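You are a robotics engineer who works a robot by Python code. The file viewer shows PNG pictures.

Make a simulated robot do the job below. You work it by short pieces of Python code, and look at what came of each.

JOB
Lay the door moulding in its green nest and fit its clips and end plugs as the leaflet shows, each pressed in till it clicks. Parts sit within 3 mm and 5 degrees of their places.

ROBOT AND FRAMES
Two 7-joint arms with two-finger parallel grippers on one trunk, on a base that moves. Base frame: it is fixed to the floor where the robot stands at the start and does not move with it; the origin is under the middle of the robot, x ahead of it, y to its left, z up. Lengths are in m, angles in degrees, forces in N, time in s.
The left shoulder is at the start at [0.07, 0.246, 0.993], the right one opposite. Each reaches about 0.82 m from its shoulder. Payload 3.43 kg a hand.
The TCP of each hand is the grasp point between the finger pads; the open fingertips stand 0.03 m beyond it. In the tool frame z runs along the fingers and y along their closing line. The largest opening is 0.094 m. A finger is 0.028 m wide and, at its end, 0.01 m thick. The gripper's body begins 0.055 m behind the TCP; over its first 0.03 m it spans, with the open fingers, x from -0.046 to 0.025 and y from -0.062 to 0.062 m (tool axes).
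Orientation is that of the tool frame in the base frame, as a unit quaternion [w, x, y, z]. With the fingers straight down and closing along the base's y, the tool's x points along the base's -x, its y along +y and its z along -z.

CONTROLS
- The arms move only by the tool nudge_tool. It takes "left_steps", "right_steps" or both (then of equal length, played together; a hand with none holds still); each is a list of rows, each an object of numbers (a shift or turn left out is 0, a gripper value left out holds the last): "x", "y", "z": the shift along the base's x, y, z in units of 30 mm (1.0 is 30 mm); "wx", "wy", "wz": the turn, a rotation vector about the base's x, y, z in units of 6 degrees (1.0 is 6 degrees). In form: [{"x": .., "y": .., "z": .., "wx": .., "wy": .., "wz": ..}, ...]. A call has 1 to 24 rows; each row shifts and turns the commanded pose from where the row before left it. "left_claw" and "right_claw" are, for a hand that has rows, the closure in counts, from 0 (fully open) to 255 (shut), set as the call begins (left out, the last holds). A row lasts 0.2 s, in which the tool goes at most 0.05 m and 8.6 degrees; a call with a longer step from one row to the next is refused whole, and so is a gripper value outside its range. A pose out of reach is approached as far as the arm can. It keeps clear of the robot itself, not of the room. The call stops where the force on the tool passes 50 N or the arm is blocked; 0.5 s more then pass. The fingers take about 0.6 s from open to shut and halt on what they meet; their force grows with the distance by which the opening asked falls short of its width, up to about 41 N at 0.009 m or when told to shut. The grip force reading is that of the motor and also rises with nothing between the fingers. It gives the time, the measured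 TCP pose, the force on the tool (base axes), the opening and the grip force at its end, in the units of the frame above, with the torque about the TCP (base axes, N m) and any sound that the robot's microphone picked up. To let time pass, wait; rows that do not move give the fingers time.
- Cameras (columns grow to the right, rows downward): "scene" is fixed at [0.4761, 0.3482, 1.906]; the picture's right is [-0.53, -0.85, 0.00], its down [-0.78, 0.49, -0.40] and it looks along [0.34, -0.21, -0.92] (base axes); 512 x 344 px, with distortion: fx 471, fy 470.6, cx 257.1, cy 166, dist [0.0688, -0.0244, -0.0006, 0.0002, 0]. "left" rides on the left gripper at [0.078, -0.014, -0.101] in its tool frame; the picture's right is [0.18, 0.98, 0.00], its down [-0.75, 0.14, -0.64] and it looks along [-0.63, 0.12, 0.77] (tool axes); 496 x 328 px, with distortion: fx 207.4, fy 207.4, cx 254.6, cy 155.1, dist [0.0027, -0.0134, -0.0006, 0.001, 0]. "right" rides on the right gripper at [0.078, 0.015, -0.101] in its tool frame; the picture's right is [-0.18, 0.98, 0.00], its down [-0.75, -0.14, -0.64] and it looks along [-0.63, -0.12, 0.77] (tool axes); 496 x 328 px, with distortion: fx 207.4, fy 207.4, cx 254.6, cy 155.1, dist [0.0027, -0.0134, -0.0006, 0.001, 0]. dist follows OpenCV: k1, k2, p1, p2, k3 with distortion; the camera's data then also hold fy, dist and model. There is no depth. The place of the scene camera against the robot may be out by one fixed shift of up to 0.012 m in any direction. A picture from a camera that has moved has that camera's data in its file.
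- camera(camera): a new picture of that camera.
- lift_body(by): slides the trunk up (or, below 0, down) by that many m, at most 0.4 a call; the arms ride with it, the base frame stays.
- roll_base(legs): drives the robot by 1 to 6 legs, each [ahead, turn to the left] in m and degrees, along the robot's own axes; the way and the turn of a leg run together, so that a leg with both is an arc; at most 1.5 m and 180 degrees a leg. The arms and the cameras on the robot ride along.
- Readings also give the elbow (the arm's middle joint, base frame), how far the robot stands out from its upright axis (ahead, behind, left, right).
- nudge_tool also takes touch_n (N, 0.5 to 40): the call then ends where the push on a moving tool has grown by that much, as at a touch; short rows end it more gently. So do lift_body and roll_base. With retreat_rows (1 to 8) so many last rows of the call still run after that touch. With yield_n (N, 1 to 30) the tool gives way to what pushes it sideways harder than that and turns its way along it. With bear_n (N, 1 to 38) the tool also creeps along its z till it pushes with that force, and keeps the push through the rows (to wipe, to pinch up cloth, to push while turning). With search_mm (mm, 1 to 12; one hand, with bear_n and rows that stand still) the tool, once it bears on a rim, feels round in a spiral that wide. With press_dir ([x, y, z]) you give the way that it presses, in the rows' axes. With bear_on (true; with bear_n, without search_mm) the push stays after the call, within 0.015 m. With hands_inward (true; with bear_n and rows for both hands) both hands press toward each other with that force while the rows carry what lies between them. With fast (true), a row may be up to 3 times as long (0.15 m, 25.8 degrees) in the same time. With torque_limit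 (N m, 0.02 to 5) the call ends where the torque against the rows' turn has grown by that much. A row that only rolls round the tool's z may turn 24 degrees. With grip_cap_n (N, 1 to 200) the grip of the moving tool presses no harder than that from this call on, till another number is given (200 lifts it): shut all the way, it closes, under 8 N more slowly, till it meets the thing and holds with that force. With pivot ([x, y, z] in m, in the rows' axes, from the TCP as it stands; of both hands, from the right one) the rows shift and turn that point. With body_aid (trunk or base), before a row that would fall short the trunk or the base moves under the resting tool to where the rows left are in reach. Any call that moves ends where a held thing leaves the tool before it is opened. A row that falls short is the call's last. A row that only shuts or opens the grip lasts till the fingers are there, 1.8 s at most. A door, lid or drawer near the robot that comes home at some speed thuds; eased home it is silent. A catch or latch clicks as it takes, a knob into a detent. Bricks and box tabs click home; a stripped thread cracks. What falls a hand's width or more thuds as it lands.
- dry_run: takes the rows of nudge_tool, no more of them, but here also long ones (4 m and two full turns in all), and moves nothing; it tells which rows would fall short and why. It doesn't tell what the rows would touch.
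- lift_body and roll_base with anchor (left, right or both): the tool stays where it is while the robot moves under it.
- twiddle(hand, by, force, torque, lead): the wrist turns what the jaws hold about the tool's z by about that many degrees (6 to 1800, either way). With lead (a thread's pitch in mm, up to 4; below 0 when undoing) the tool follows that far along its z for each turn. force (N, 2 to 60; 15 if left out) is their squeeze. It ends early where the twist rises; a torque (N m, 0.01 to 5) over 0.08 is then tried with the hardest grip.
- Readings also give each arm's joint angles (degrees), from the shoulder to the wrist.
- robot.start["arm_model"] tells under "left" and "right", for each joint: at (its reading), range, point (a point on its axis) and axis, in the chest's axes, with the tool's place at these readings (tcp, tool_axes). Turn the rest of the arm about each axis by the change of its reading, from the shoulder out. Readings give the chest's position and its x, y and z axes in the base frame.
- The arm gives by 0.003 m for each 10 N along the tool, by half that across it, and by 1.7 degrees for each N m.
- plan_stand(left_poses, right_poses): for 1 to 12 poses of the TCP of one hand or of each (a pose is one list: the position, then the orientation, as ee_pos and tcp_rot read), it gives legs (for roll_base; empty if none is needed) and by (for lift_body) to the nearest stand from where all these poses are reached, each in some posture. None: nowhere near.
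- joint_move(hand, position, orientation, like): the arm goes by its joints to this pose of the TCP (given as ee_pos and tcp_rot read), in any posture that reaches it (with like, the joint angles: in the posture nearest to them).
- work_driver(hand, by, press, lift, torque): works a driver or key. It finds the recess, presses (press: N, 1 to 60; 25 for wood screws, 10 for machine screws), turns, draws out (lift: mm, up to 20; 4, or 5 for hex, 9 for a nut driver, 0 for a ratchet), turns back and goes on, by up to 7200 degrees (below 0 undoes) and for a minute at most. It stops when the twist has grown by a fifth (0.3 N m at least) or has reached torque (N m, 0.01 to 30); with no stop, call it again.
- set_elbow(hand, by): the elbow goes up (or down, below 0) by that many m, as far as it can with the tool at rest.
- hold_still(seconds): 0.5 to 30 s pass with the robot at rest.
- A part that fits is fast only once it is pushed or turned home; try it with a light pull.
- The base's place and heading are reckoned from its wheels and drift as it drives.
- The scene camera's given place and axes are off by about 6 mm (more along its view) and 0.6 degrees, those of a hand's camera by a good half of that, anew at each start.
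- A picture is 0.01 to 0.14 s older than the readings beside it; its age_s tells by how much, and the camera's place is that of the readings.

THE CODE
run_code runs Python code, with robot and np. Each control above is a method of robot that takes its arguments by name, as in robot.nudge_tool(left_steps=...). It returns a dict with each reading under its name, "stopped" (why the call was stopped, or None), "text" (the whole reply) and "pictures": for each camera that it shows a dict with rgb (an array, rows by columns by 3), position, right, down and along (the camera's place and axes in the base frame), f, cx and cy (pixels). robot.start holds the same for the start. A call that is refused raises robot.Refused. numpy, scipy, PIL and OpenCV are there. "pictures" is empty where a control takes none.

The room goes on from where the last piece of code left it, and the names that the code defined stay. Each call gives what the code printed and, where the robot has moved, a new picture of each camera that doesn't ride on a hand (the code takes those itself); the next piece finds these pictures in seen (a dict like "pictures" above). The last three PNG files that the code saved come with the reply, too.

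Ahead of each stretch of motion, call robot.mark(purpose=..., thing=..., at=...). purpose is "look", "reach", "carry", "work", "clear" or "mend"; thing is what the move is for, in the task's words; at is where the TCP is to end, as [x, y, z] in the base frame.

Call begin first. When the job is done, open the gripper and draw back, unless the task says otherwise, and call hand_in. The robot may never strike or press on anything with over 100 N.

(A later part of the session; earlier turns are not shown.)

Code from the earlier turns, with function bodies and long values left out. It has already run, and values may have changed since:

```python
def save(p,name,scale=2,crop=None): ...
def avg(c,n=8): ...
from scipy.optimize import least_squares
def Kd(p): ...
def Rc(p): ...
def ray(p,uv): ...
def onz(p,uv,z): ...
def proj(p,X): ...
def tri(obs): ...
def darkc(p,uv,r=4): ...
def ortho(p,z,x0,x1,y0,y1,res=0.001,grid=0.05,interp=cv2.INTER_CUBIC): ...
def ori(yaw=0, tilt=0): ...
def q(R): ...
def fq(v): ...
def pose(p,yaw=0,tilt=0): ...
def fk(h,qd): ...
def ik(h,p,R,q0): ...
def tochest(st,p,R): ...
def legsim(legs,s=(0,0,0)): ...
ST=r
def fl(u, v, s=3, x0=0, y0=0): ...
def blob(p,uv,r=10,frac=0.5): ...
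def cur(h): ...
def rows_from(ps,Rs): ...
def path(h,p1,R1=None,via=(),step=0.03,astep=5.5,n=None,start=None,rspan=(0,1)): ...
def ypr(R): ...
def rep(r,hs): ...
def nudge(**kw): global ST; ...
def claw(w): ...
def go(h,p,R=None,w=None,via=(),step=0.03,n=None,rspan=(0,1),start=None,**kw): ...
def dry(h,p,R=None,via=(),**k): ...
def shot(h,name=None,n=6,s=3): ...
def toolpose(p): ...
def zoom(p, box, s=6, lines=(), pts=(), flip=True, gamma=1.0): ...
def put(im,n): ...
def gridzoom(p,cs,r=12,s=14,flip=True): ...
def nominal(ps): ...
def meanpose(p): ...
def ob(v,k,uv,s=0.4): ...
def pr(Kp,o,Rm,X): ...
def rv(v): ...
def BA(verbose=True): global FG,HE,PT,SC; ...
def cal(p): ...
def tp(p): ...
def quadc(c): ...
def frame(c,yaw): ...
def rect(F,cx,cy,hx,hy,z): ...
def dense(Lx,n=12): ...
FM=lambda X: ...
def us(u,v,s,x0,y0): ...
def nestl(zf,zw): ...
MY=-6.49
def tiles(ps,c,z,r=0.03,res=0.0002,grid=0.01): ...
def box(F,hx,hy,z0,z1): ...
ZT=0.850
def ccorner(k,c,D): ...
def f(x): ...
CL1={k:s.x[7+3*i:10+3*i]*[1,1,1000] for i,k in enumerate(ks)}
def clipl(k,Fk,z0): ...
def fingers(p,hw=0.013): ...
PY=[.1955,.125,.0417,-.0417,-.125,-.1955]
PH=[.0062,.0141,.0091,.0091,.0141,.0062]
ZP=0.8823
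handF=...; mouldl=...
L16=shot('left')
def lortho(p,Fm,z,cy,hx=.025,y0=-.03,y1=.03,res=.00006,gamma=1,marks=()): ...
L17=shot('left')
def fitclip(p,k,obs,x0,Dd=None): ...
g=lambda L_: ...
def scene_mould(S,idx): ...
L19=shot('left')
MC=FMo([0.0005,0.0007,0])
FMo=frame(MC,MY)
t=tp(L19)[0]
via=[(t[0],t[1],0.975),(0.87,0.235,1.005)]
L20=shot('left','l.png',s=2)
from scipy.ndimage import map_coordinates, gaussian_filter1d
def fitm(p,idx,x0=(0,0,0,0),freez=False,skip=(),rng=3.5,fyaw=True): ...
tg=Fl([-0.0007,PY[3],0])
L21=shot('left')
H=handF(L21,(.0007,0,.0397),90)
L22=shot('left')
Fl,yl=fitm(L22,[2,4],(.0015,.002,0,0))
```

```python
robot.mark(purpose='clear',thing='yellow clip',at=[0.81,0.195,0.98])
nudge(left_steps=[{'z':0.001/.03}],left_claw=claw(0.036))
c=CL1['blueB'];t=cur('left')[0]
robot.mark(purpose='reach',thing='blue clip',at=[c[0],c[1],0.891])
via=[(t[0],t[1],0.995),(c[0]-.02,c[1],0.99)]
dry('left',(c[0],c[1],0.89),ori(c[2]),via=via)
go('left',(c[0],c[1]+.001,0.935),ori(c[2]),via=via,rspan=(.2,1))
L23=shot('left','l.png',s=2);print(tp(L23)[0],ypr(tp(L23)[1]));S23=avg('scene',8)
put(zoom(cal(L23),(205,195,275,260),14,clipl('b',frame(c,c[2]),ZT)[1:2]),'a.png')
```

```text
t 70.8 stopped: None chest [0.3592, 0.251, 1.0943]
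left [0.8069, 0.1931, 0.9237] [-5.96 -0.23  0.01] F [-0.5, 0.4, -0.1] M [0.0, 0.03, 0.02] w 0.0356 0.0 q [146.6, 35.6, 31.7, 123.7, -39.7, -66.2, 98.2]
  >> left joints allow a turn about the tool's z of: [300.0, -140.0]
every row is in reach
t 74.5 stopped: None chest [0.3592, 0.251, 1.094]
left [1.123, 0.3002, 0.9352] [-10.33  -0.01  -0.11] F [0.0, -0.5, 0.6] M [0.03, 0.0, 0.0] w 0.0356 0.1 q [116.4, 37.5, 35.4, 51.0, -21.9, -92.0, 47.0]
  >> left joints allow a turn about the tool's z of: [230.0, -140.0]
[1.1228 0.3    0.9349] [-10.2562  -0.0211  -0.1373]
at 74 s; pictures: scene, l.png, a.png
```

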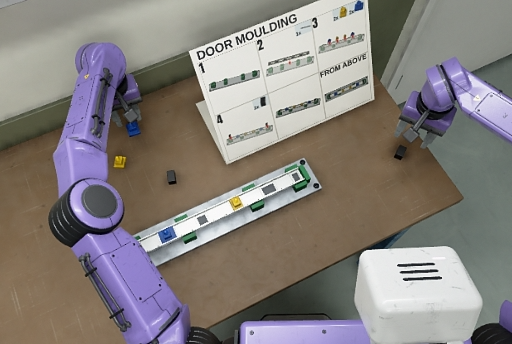

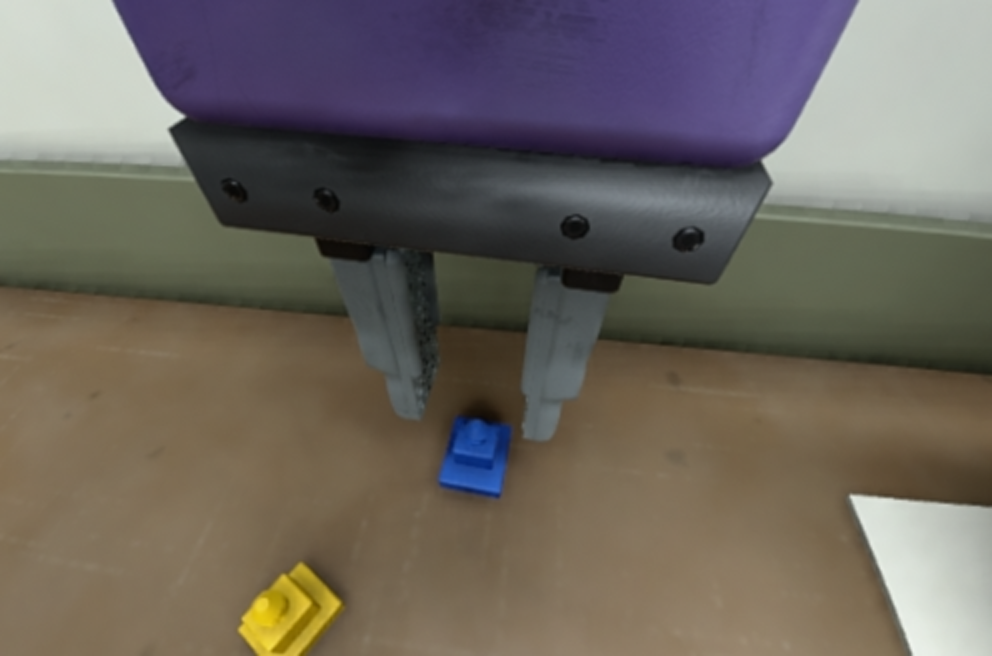

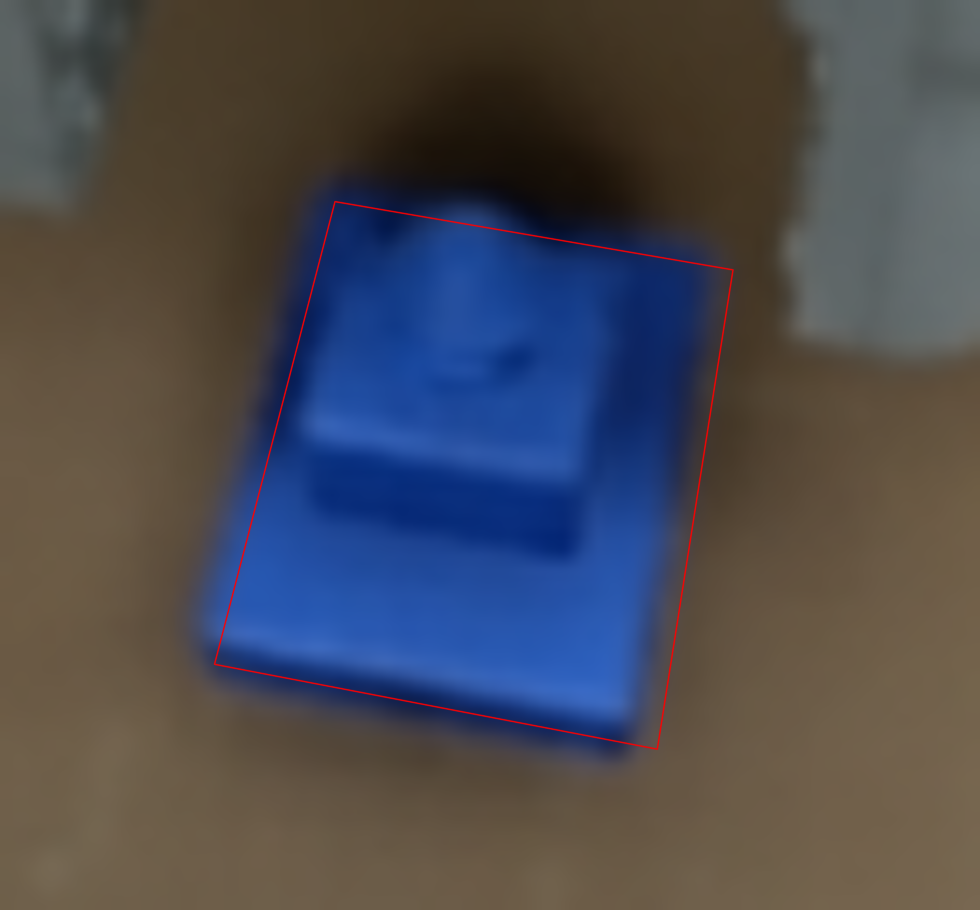

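```python
g=lambda L_:[(c,fl(*u,14,205,195)) for c,u in L_]
c=fitclip(L23,'blueB',g([((1,1,1),(318,172)),((1,1,-1),(718,243)),((1,-1,-1),(638,727)),((1,-1,1),(190,635)),((0,-1,-1),(630,768)),((3,-1,1),(297,438)),((3,-1,-1),(586,485)),((2,-1,-1),(577,562)),((2,-1,1),(310,508))]),CL1['blueB'])
print(scene_mould(S23,[2,4]).tolist())
go('left',(c[0],c[1],0.891),ori(c[2]),start=tp(L23),step=0.015)
nudge(left_steps=[{}],left_claw=255)
L24=shot('left');print(tp(L24)[0],ypr(tp(L24)[1]));GH=tp(L24)[0][2]-ZT
put(zoom(cal(L24),(200,170,280,240),12,clipl('b',handF(L24,(0,0,GH),0),0)[:2],gamma=.7),'a.png')
```

```text
blueB [  1.1242   0.3013 -10.7568] rms 0.3062154263159027
[[-0.08, -0.49], [0.5, -0.77]]
t 75.8 stopped: None chest [0.3593, 0.2511, 1.094]
left [1.1254, 0.3021, 0.8902] [-10.67  -0.12  -0.1 ] F [0.7, 0.0, 0.0] M [0.02, 0.01, -0.02] w 0.0356 0.1 q [112.1, 37.4, 34.7, 50.8, -23.6, -85.9, 43.7]
  >> left joints allow a turn about the tool's z of: [230.0, -140.0]
t 76.5 stopped: None chest [0.3593, 0.2511, 1.094]
left [1.1255, 0.302, 0.8899] [-10.78   0.05   0.57] F [-0.1, 0.2, -0.1] M [0.05, 0.01, -0.02] w 0.0167 41.1 q [111.8, 37.0, 34.6, 50.2, -23.3, -86.5, 43.8]
  >> left_mean force: [-0.02, -0.08, 0.34]
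  >> right_mean force: [-0.42, -0.03, -0.06]
  >> left joints allow a turn about the tool's z of: [230.0, -140.0]
[1.1258 0.3023 0.8896] [-10.8046   0.0961   0.4359]
at 77 s; pictures: scene, a.png
```

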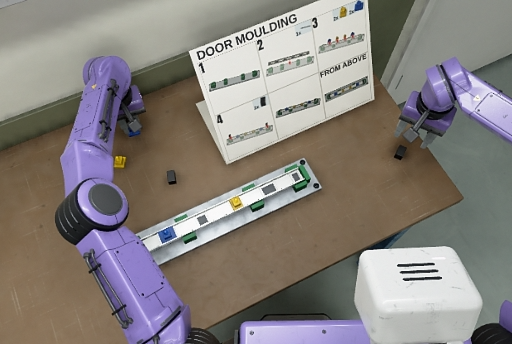

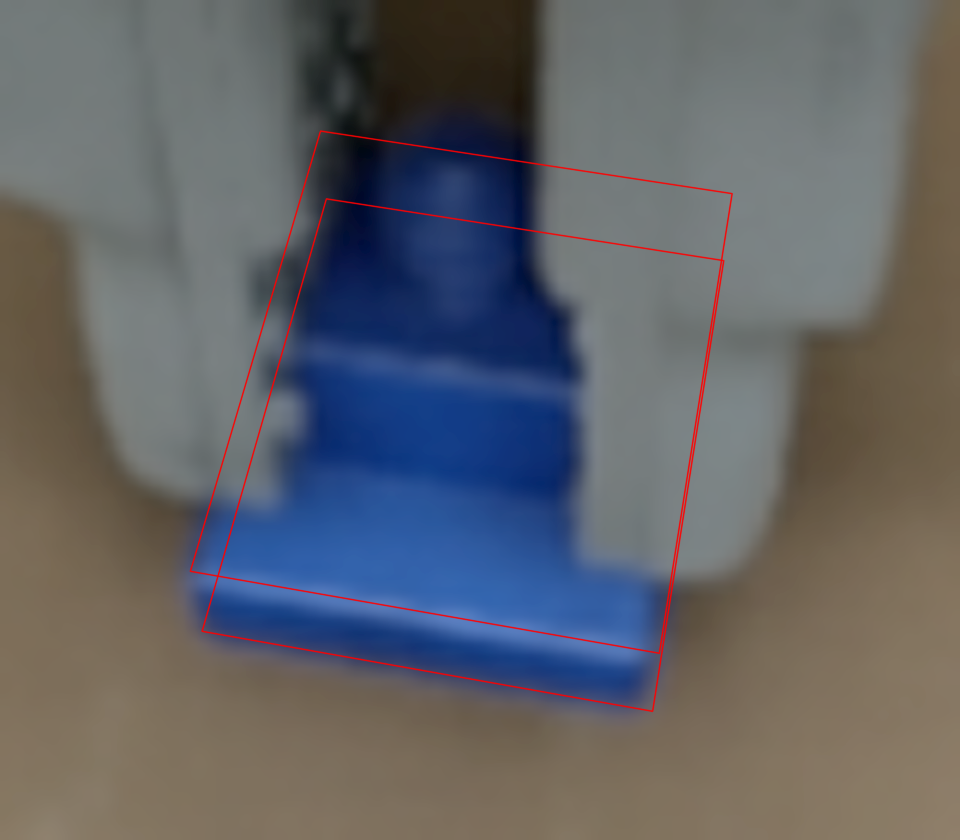

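```python
OFF=(-.0007,.0004,GH)
tg=FMo([-0.0004,PY[4]-.0007,0]);print(tg)
t=tp(L24)[0];via=[(t[0]-.002,t[1],0.98),(0.85,0.25,1.01)]
dry('left',(tg[0],tg[1],0.915),ori(MY-90),via=via)
robot.mark(purpose='carry',thing='blue clip',at=[tg[0],tg[1],0.922])
go('left',(tg[0],tg[1],0.988),ori(MY-90),via=via,start=tp(L24),rspan=(.12,1))
L25=shot('left','l.png',s=2);print(tp(L25)[0],ypr(tp(L25)[1]),ST['left_elbow'])
Fl,yl=fitm(L25,[4],skip=[(4,'y',-1)],fyaw=False,rng=4)
put(zoom(cal(L25),(170,170,310,328),7,mouldl(Fl)+clipl('b',handF(L25,OFF,0),0)[:2]+clipl('y',frame(Fl([0,PY[3],0]),yl+90),ZP)[1:2]),'b.png')
```

```text
[0.7957 0.1076 0.    ]
every row is in reach
t 81.0 stopped: None chest [0.3593, 0.2513, 1.0943]
left [0.7942, 0.1075, 0.9891] [-96.49   0.07  -0.25] F [-0.3, 0.5, -0.9] M [0.02, 0.0, 0.02] w 0.0167 41.2 q [132.3, 32.2, 57.5, 109.1, -32.1, -88.1, 22.9]
  >> left joints allow a turn about the tool's z of: [250.0, -210.0]
[0.7939 0.1075 0.9893] [-96.3991   0.1292  -0.2756] [0.7918, 0.4366, 1.2554]
fit dx dy yaw dz grow [ 0.41  0.73 -0.   -0.    0.01] n 21 rms 0.09
code12:18: RuntimeWarning: invalid value encountered in cast
  cv2.polylines(im,[np.round(T(Lx)*16).astype(np.int32)],False,(255,0,0),1,cv2.LINE_AA,4)
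at 81 s; pictures: scene, l.png, b.png
```

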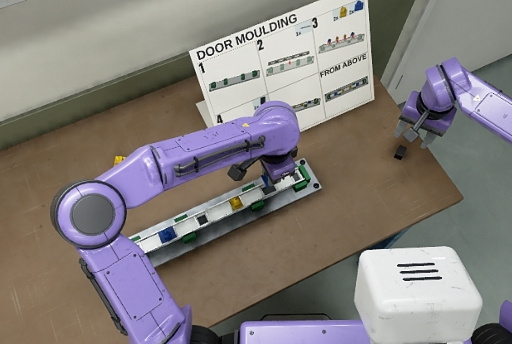

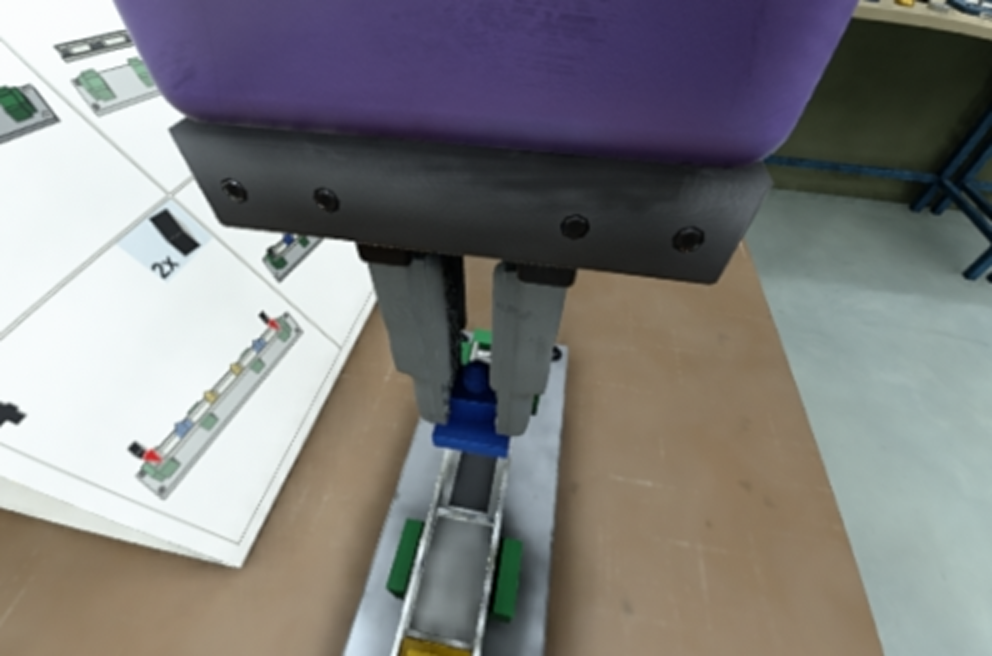

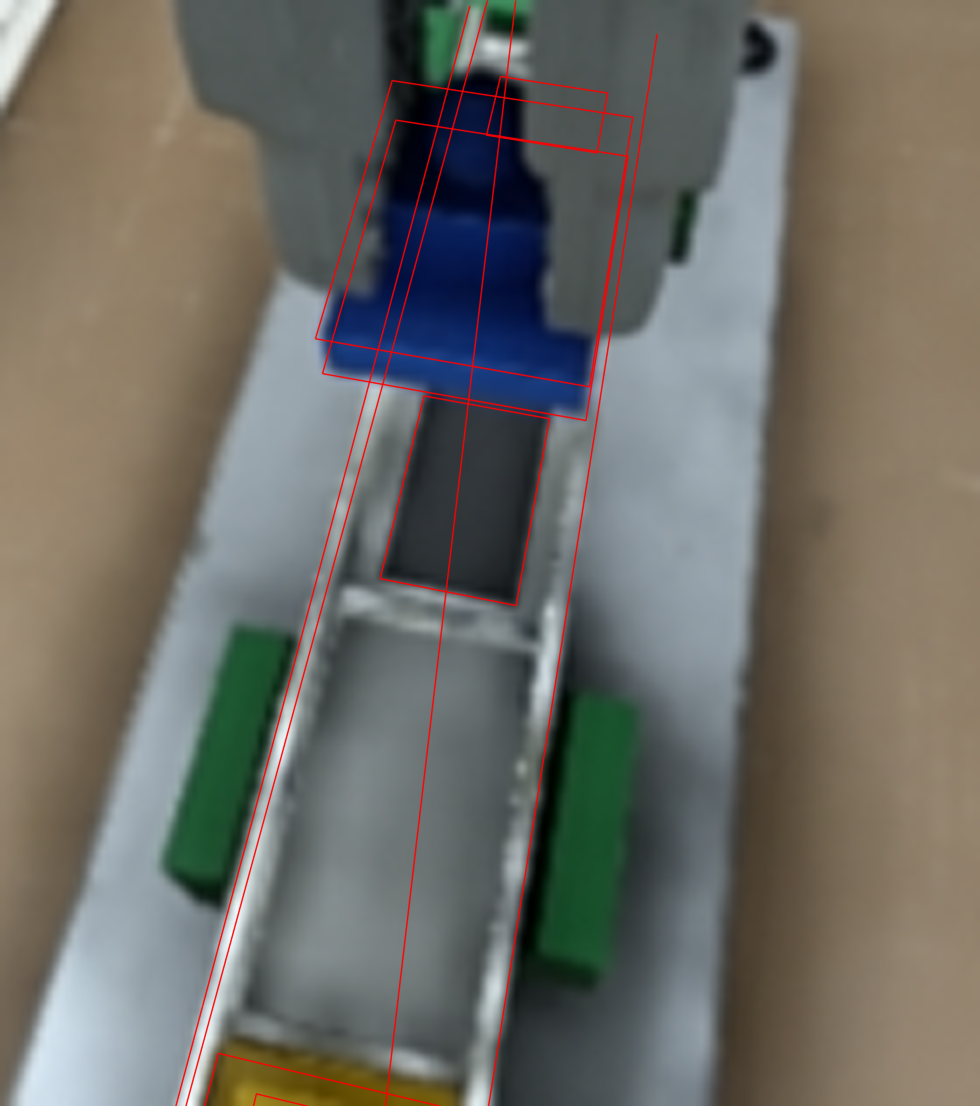

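```python
def mouldl(Fm,y0=-.21,y1=.21): return [rect(Fm,0,y,.0098,h,ZP) for y,h in zip(PY,PH) if y0<y<y1]+[dense(Fm([[s*.017,y0,ZP+.0085],[s*.017,y1,ZP+.0085]])) for s in(1,-1)]
OFF=(-.0003,.0002,GH)
tg=Fl([-0.0002,PY[4]-.0003,0]);print(tg)
go('left',(tg[0],tg[1],0.937),ori(yl-90),start=tp(L25),step=0.015)
L26=shot('left');print(tp(L26)[0],ypr(tp(L26)[1]))
H=handF(L26,OFF,0);print('clip',H([0,0,0]),'pocket',Fl([0,PY[4],ZP]))
put(zoom(cal(L26),(170,170,300,328),8,mouldl(Fl,-.15,-.04)+[rect(Fl,0,PY[4]+.0185,.015,.001,ZP+.002)]),'b.png')
```

```text
[0.7964 0.1087 0.    ]
t 82.4 stopped: None chest [0.3595, 0.251, 1.0945]
left [0.7967, 0.1087, 0.9372] [-96.81  -0.15   0.17] F [0.3, 1.0, 0.0] M [-0.01, 0.04, 0.0] w 0.0167 41.3 q [126.9, 32.3, 55.4, 111.2, -41.3, -81.4, 22.5]
  >> left joints allow a turn about the tool's z of: [240.0, -210.0]
[0.7965 0.1084 0.9375] [-96.8431  -0.1402   0.1347]
clip [0.7968 0.1085 0.898 ] pocket [0.7966 0.109  0.8823]
at 82 s; pictures: scene, b.png
```

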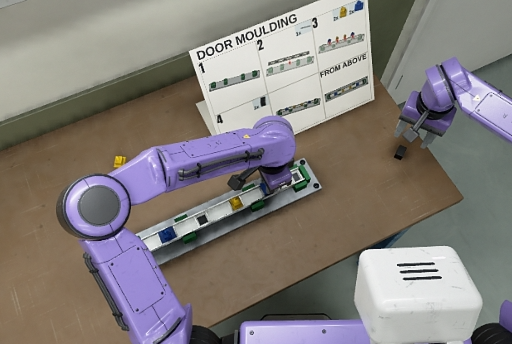

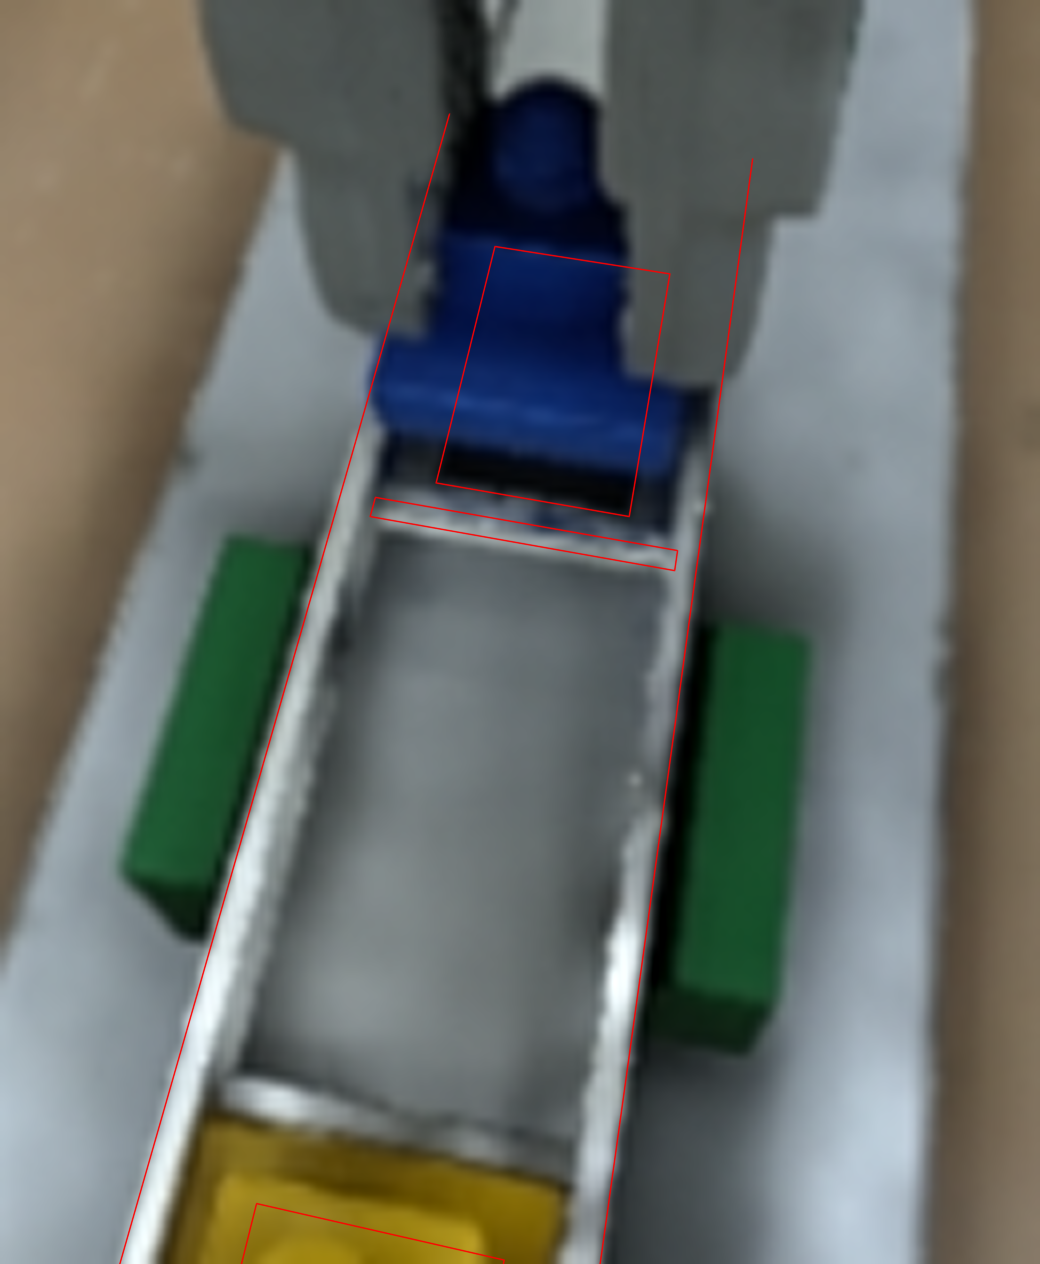

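```python
nudge(left_steps=[{'x':-.0005/.03,'y':.0004/.03,'z':-.005/.03,'wz':.3/6}])
robot.mark(purpose='work',thing='blue clip',at=[0.796,0.109,0.922])
r=nudge(left_steps=[{},{}],bear_n=25,search_mm=2)
L27=shot('left');print(tp(L27)[0],ypr(tp(L27)[1]))
put(zoom(cal(L27),(170,170,300,328),7),'b.png')
```

```text
t 83.0 stopped: None chest [0.3594, 0.2509, 1.0945]
left [0.7968, 0.1085, 0.9316] [-96.32  -0.23   0.26] F [0.4, 0.9, -1.0] M [-0.01, 0.0, -0.04] w 0.0167 41.5 q [126.5, 32.1, 55.0, 111.2, -42.0, -80.6, 22.9]
  >> left joints allow a turn about the tool's z of: [240.0, -210.0]
t 85.3 stopped: stopped in row 2 (left hand): it sank and bears again, or is held from two sides; the commanded pose is now the measured one chest [0.3592, 0.2511, 1.0942]
left [0.798, 0.1072, 0.9243] [-96.48   0.26   0.23] F [-0.6, 0.9, 2.5] M [0.06, 0.01, -0.01] w 0.0167 41.4 q [125.9, 31.3, 54.1, 111.1, -42.9, -79.4, 22.6]
  >> left_mean force: [0.33, 0.32, 5.4]
  >> right_mean force: [0.07, 0.01, 0.05]
  >> left joints allow a turn about the tool's z of: [240.0, -210.0]
  >> the left tool went since the first touch: [0.0005, -0.0008, -0.0001]
  >> stopped in row 2 (left hand): it sank and bears again, or is held from two sides; the commanded pose is now the measured one
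[0.7972 0.1072 0.924 ] [-96.5097   0.2649   0.1964]
at 85 s; pictures: scene, b.png
```

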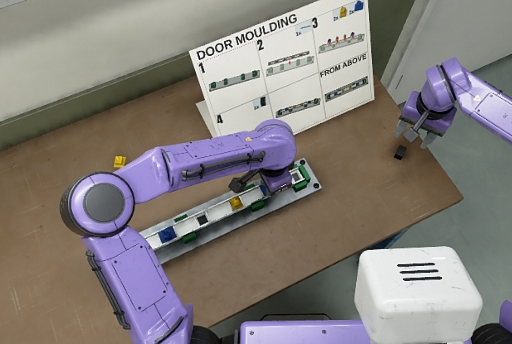

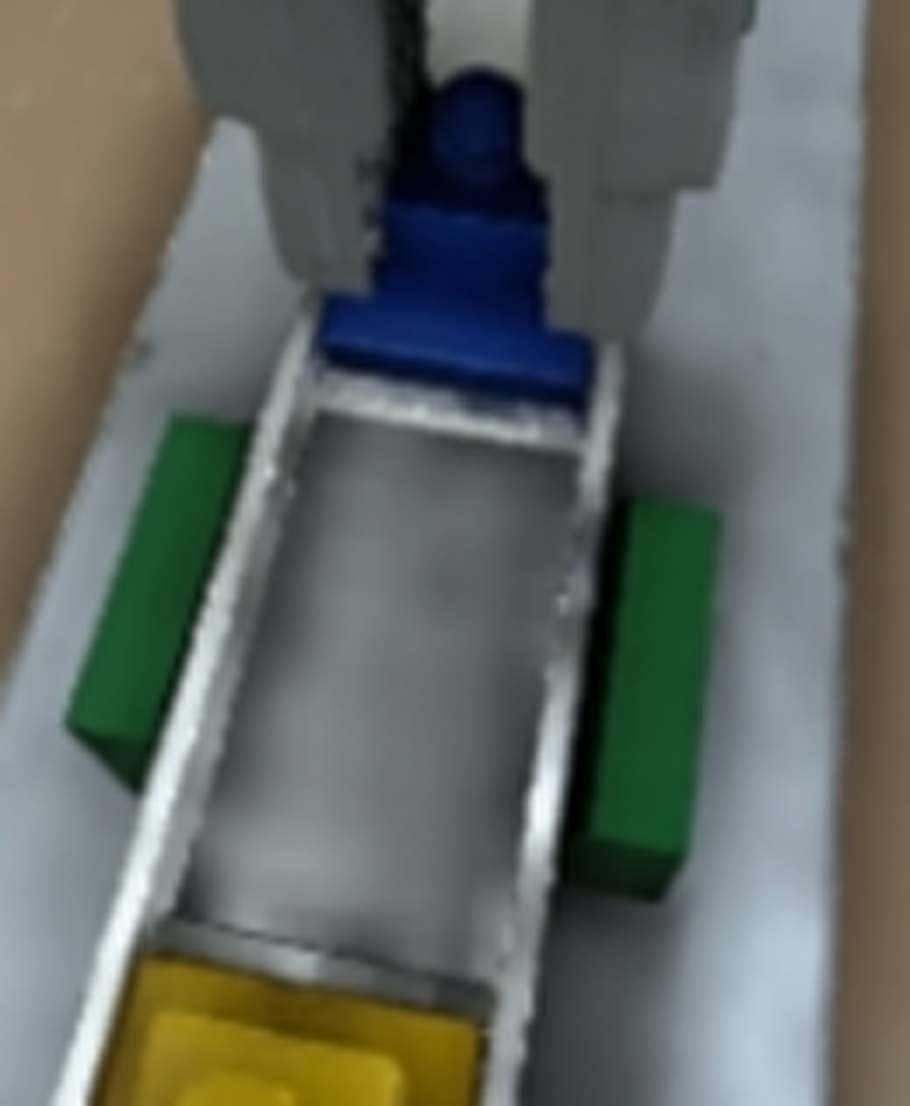

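```python
r=nudge(left_steps=[{}]*5,bear_n=33,bear_on=True)
L28=shot('left');print(tp(L28)[0],ypr(tp(L28)[1]))
put(np.vstack([np.hstack([zoom(cal(p),(200,172,275,242),9,gamma=.7) for p in ps]) for ps in((L16,L17),(L26,L28))]),'b.png')
```

```text
t 86.4 stopped: None chest [0.3573, 0.2541, 1.095]
left [0.7957, 0.1094, 0.9229] [-96.32   0.19   0.48] F [2.2, 5.6, 33.3] M [0.26, 0.19, 0.0] w 0.0167 41.1 q [125.6, 31.0, 53.8, 110.6, -43.2, -78.9, 22.3]
  >> left_mean force: [1.01, 3.47, 20.87]
  >> left_still pressing with: 33
  >> right_mean force: [0.06, -0.09, 0.3]
  >> left joints allow a turn about the tool's z of: [240.0, -210.0]
  >> heard: snap
[0.7958 0.1091 0.9226] [-96.3561   0.1804   0.4214]
at 86 s; pictures: scene, b.png
```

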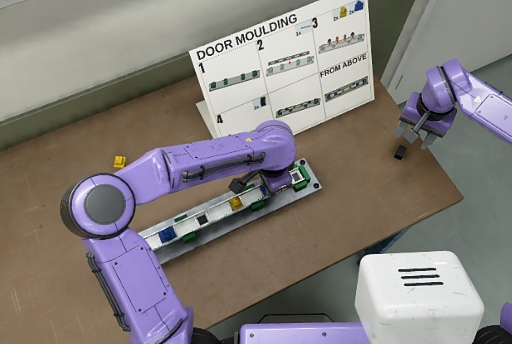

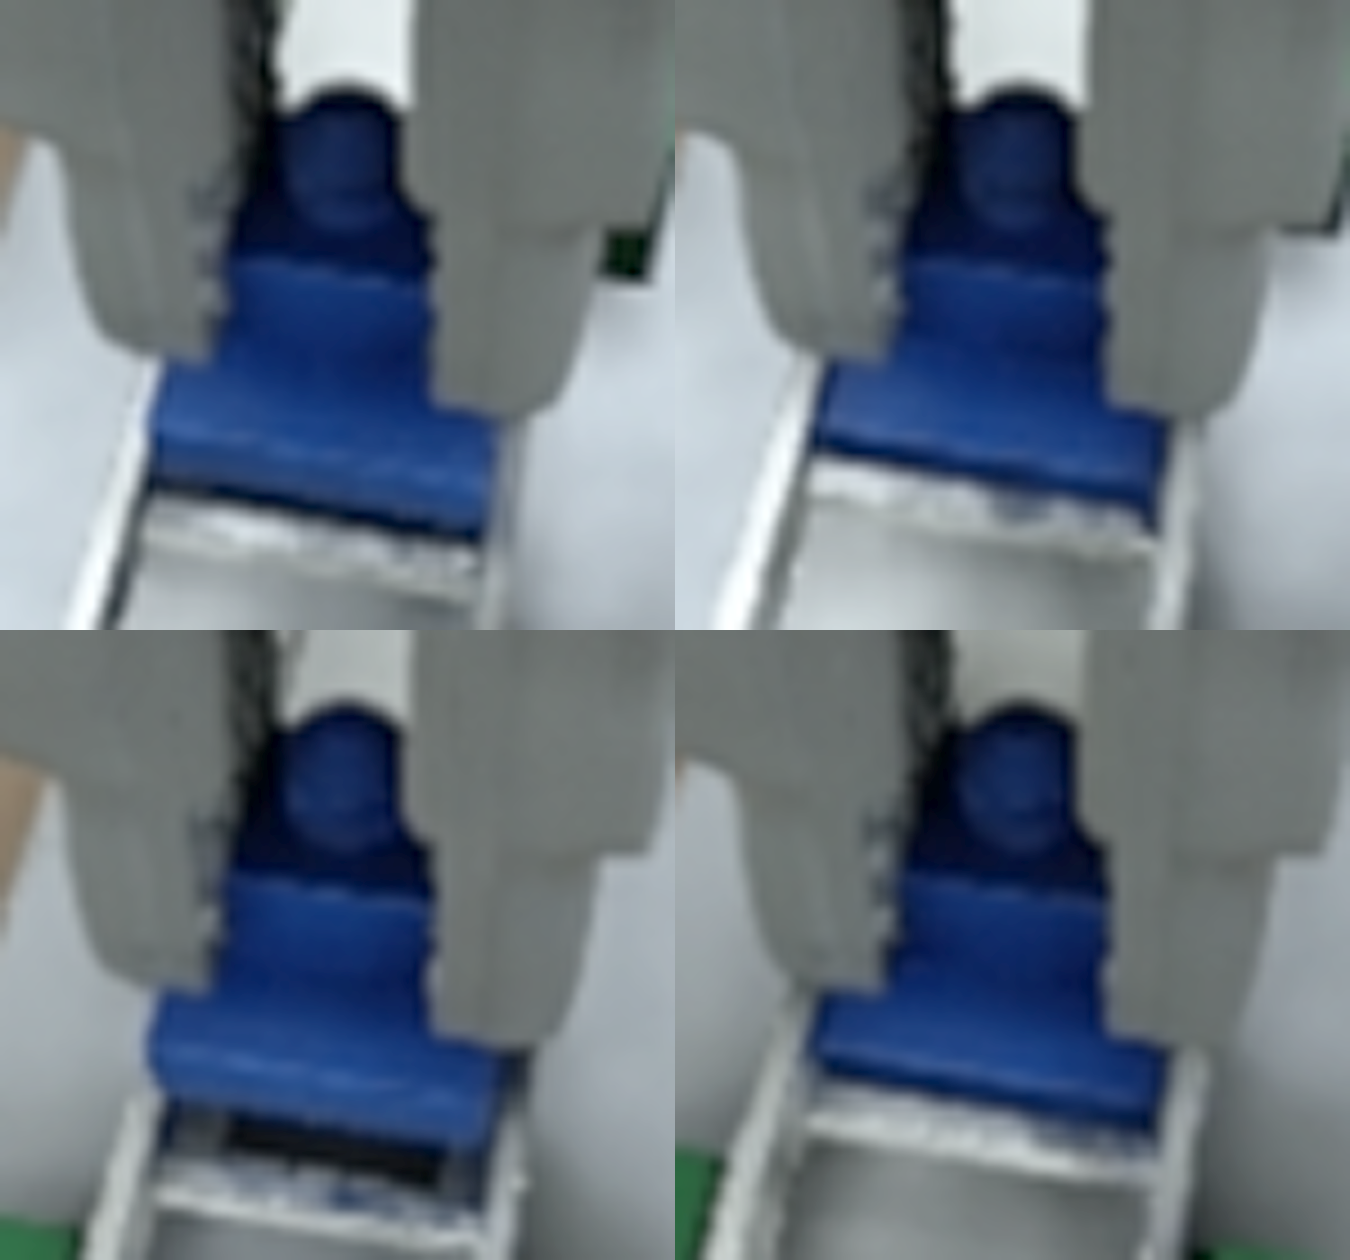

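```python
r=nudge(left_steps=[{'z':.0005/.03}])
```

```text
t 87.0 stopped: None chest [0.3574, 0.2541, 1.0948]
left [0.7957, 0.1094, 0.9229] [-96.32   0.19   0.48] F [1.2, 4.4, 29.2] M [0.32, 0.17, -0.04] w 0.0167 40.7 q [125.9, 30.9, 53.6, 110.7, -43.1, -78.7, 22.1]
  >> left joints allow a turn about the tool's z of: [240.0, -210.0]
at 87 s; pictures: scene
```

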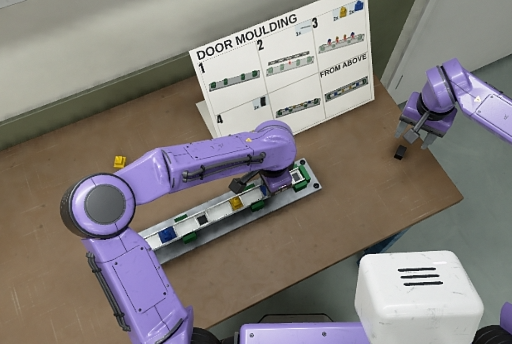

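```python
r=nudge(left_steps=[{'z':.004/.03},{'z':.004/.03}])
```

```text
t 87.8 stopped: None chest [0.3582, 0.2515, 1.0947]
left [0.7957, 0.1094, 0.9229] [-96.32   0.18   0.31] F [0.1, 4.0, 14.4] M [0.14, 0.05, 0.04] w 0.0167 41.4 q [126.3, 30.9, 53.5, 111.0, -42.9, -78.6, 22.2]
  >> left joints allow a turn about the tool's z of: [240.0, -210.0]
at 88 s; pictures: scene
```

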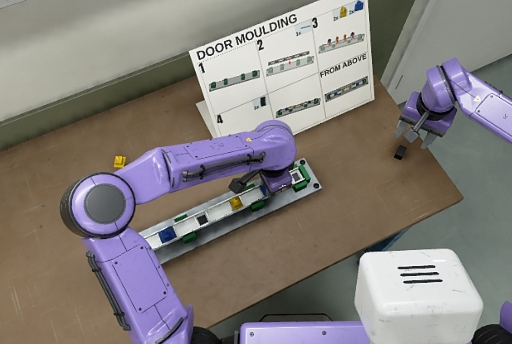

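```python
r=nudge(left_steps=[{'z':.006/.03}])
if r['left_wrist_force'][2]<7:
    robot.mark(purpose='clear',thing='blue clip',at=[0.797,0.11,0.985])
    nudge(left_steps=[{'z':0.002/.03}],left_claw=claw(0.036))
    c=CL1['yelA']+[.0018,.0013,0];t=cur('left')[0]
    robot.mark(purpose='reach',thing='yellow clip',at=[c[0],c[1],0.891])
    via=[(t[0],t[1],1.0),(0.85,0.25,1.01),(c[0]-.015,c[1]-.01,0.99)]
    go('left',(c[0],c[1],0.935),ori(c[2]-90),via=via,rspan=(.15,1))
    L29=shot('left','l.png',s=2);print(tp(L29)[0],ypr(tp(L29)[1]));S29=avg('scene',8)
    put(zoom(cal(L29),(205,195,275,260),14,clipl('y',frame(c,c[2]),ZT)[1:2]),'a.png')
    print(scene_mould(S29,[2]))
```

```text
t 88.4 stopped: None chest [0.3587, 0.2519, 1.0942]
left [0.7969, 0.1079, 0.9244] [-96.49   0.18   0.31] F [-0.9, 1.2, 2.5] M [0.02, 0.0, 0.04] w 0.0167 41.5 q [126.6, 30.9, 53.4, 111.0, -42.5, -78.7, 22.1]
  >> left joints allow a turn about the tool's z of: [240.0, -210.0]
  >> heard: pop
t 89.2 stopped: None chest [0.359, 0.2518, 1.0944]
left [0.7967, 0.1071, 0.9253] [-96.49   0.18   0.31] F [-0.2, -0.1, 0.4] M [0.01, -0.01, 0.02] w 0.0357 0.1 q [126.8, 30.9, 53.5, 111.0, -42.3, -78.8, 22.1]
  >> left joints allow a turn about the tool's z of: [240.0, -210.0]
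t 93.3 stopped: None chest [0.3589, 0.252, 1.0943]
left [1.0603, 0.3684, 0.9343] [-36.62   0.04   0.11] F [-0.2, 0.1, -0.8] M [-0.01, 0.05, -0.05] w 0.0357 0.1 q [132.9, 58.6, 33.4, 80.1, -38.5, -91.9, 30.3]
  >> left joints allow a turn about the tool's z of: [210.0, -200.0]
[1.0605 0.369  0.9348] [-36.6034   0.0975   0.0348]
[[-0.08 -0.66]]
at 93 s; pictures: scene, l.png, a.png
```

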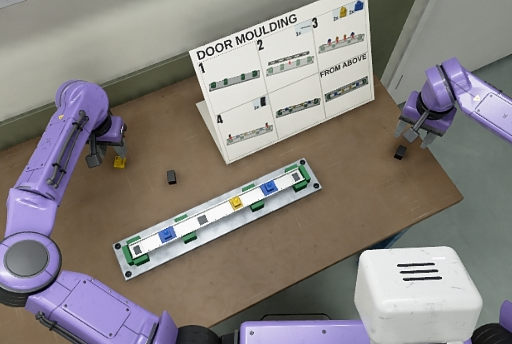

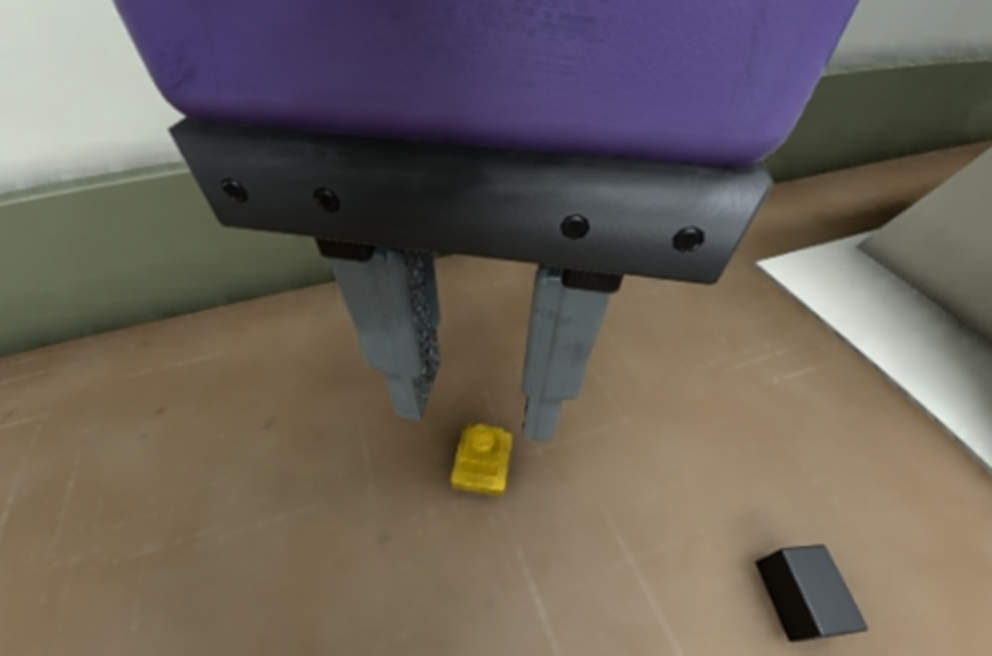

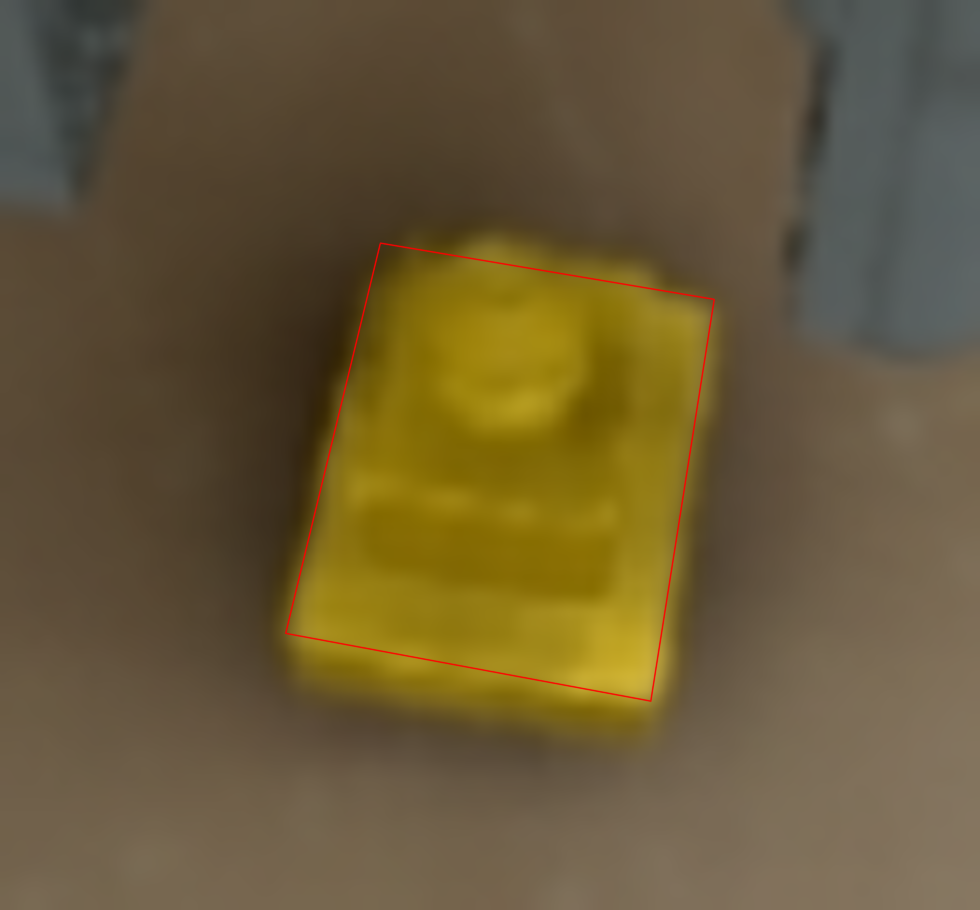

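```python
c=c+[-.0003,-.0002,.5]
go('left',(c[0],c[1],0.893),ori(c[2]-90),start=tp(L29),step=0.015)
nudge(left_steps=[{}],left_claw=255)
L30=shot('left');print(tp(L30)[0],ypr(tp(L30)[1]));GH=tp(L30)[0][2]-ZT
put(zoom(cal(L30),(200,170,280,240),12,clipl('y',handF(L30,(0,0,GH),90),0)[:2],gamma=.7),'a.png')
if 0.013<ST['left_width']<0.0165:
    tg=FMo([0.0012,PY[2]+.001,0]);print(tg)
    t=tp(L30)[0];via=[(t[0],t[1],0.98),(0.87,0.295,1.005)]
    dry('left',(tg[0],tg[1],0.915),ori(MY),via=via)
    robot.mark(purpose='carry',thing='yellow clip',at=[tg[0],tg[1],0.925])
    go('left',(tg[0],tg[1],0.975),ori(MY),via=via,start=tp(L30),rspan=(.12,1))
    L31=shot('left','l.png',s=3);print(tp(L31)[0],ypr(tp(L31)[1]),ST['left_elbow'])
    Fl,yl=fitm(L31,[0,2],(.001,.001,0,0),skip=[(2,'x',1),(0,'x',-1)])
    put(zoom(cal(L31),(90,170,480,290),4,mouldl(Fl)+clipl('y',handF(L31,(0,0,GH),90),0)[:2]),'b.png')
```

```text
t 94.5 stopped: None chest [0.3591, 0.2519, 1.0943]
left [1.0585, 0.367, 0.8936] [-35.75   0.     0.  ] F [-0.1, 1.8, -0.2] M [-0.01, -0.04, -0.01] w 0.0357 0.1 q [128.7, 58.4, 32.3, 81.0, -41.8, -84.7, 28.8]
  >> left joints allow a turn about the tool's z of: [210.0, -200.0]
t 95.1 stopped: None chest [0.359, 0.2519, 1.0943]
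left [1.0586, 0.3672, 0.8934] [-35.75   0.     0.  ] F [-0.2, -1.1, 0.0] M [0.02, -0.01, 0.0] w 0.0145 41.5 q [128.6, 58.4, 32.3, 81.0, -41.8, -84.6, 28.8]
  >> left_mean force: [-0.2, 0.24, 0.01]
  >> right_mean force: [-0.34, -0.19, 0.22]
  >> left joints allow a turn about the tool's z of: [210.0, -200.0]
[1.0583 0.3671 0.8928] [-35.8029   0.0003  -0.0574]
[0.8163 0.2748 0.    ]
every row is in reach
t 98.1 stopped: None chest [0.3591, 0.2517, 1.094]
left [0.8158, 0.276, 0.9755] [-6.65 -0.12 -0.11] F [-0.1, -1.6, -0.1] M [0.0, -0.01, 0.01] w 0.0145 41.1 q [153.6, 66.5, 36.2, 131.3, -39.2, -98.3, 107.0]
  >> left joints allow a turn about the tool's z of: [290.0, -80.0]
[0.8159 0.2761 0.9755] [-6.7185 -0.1151 -0.118 ] [0.7497, 0.6039, 1.2024]
fit dx dy yaw dz grow [ 2.36  2.08  0.39 -0.    0.38] n 42 rms 0.33
at 98 s; pictures: scene, a.png, l.png, b.png
```

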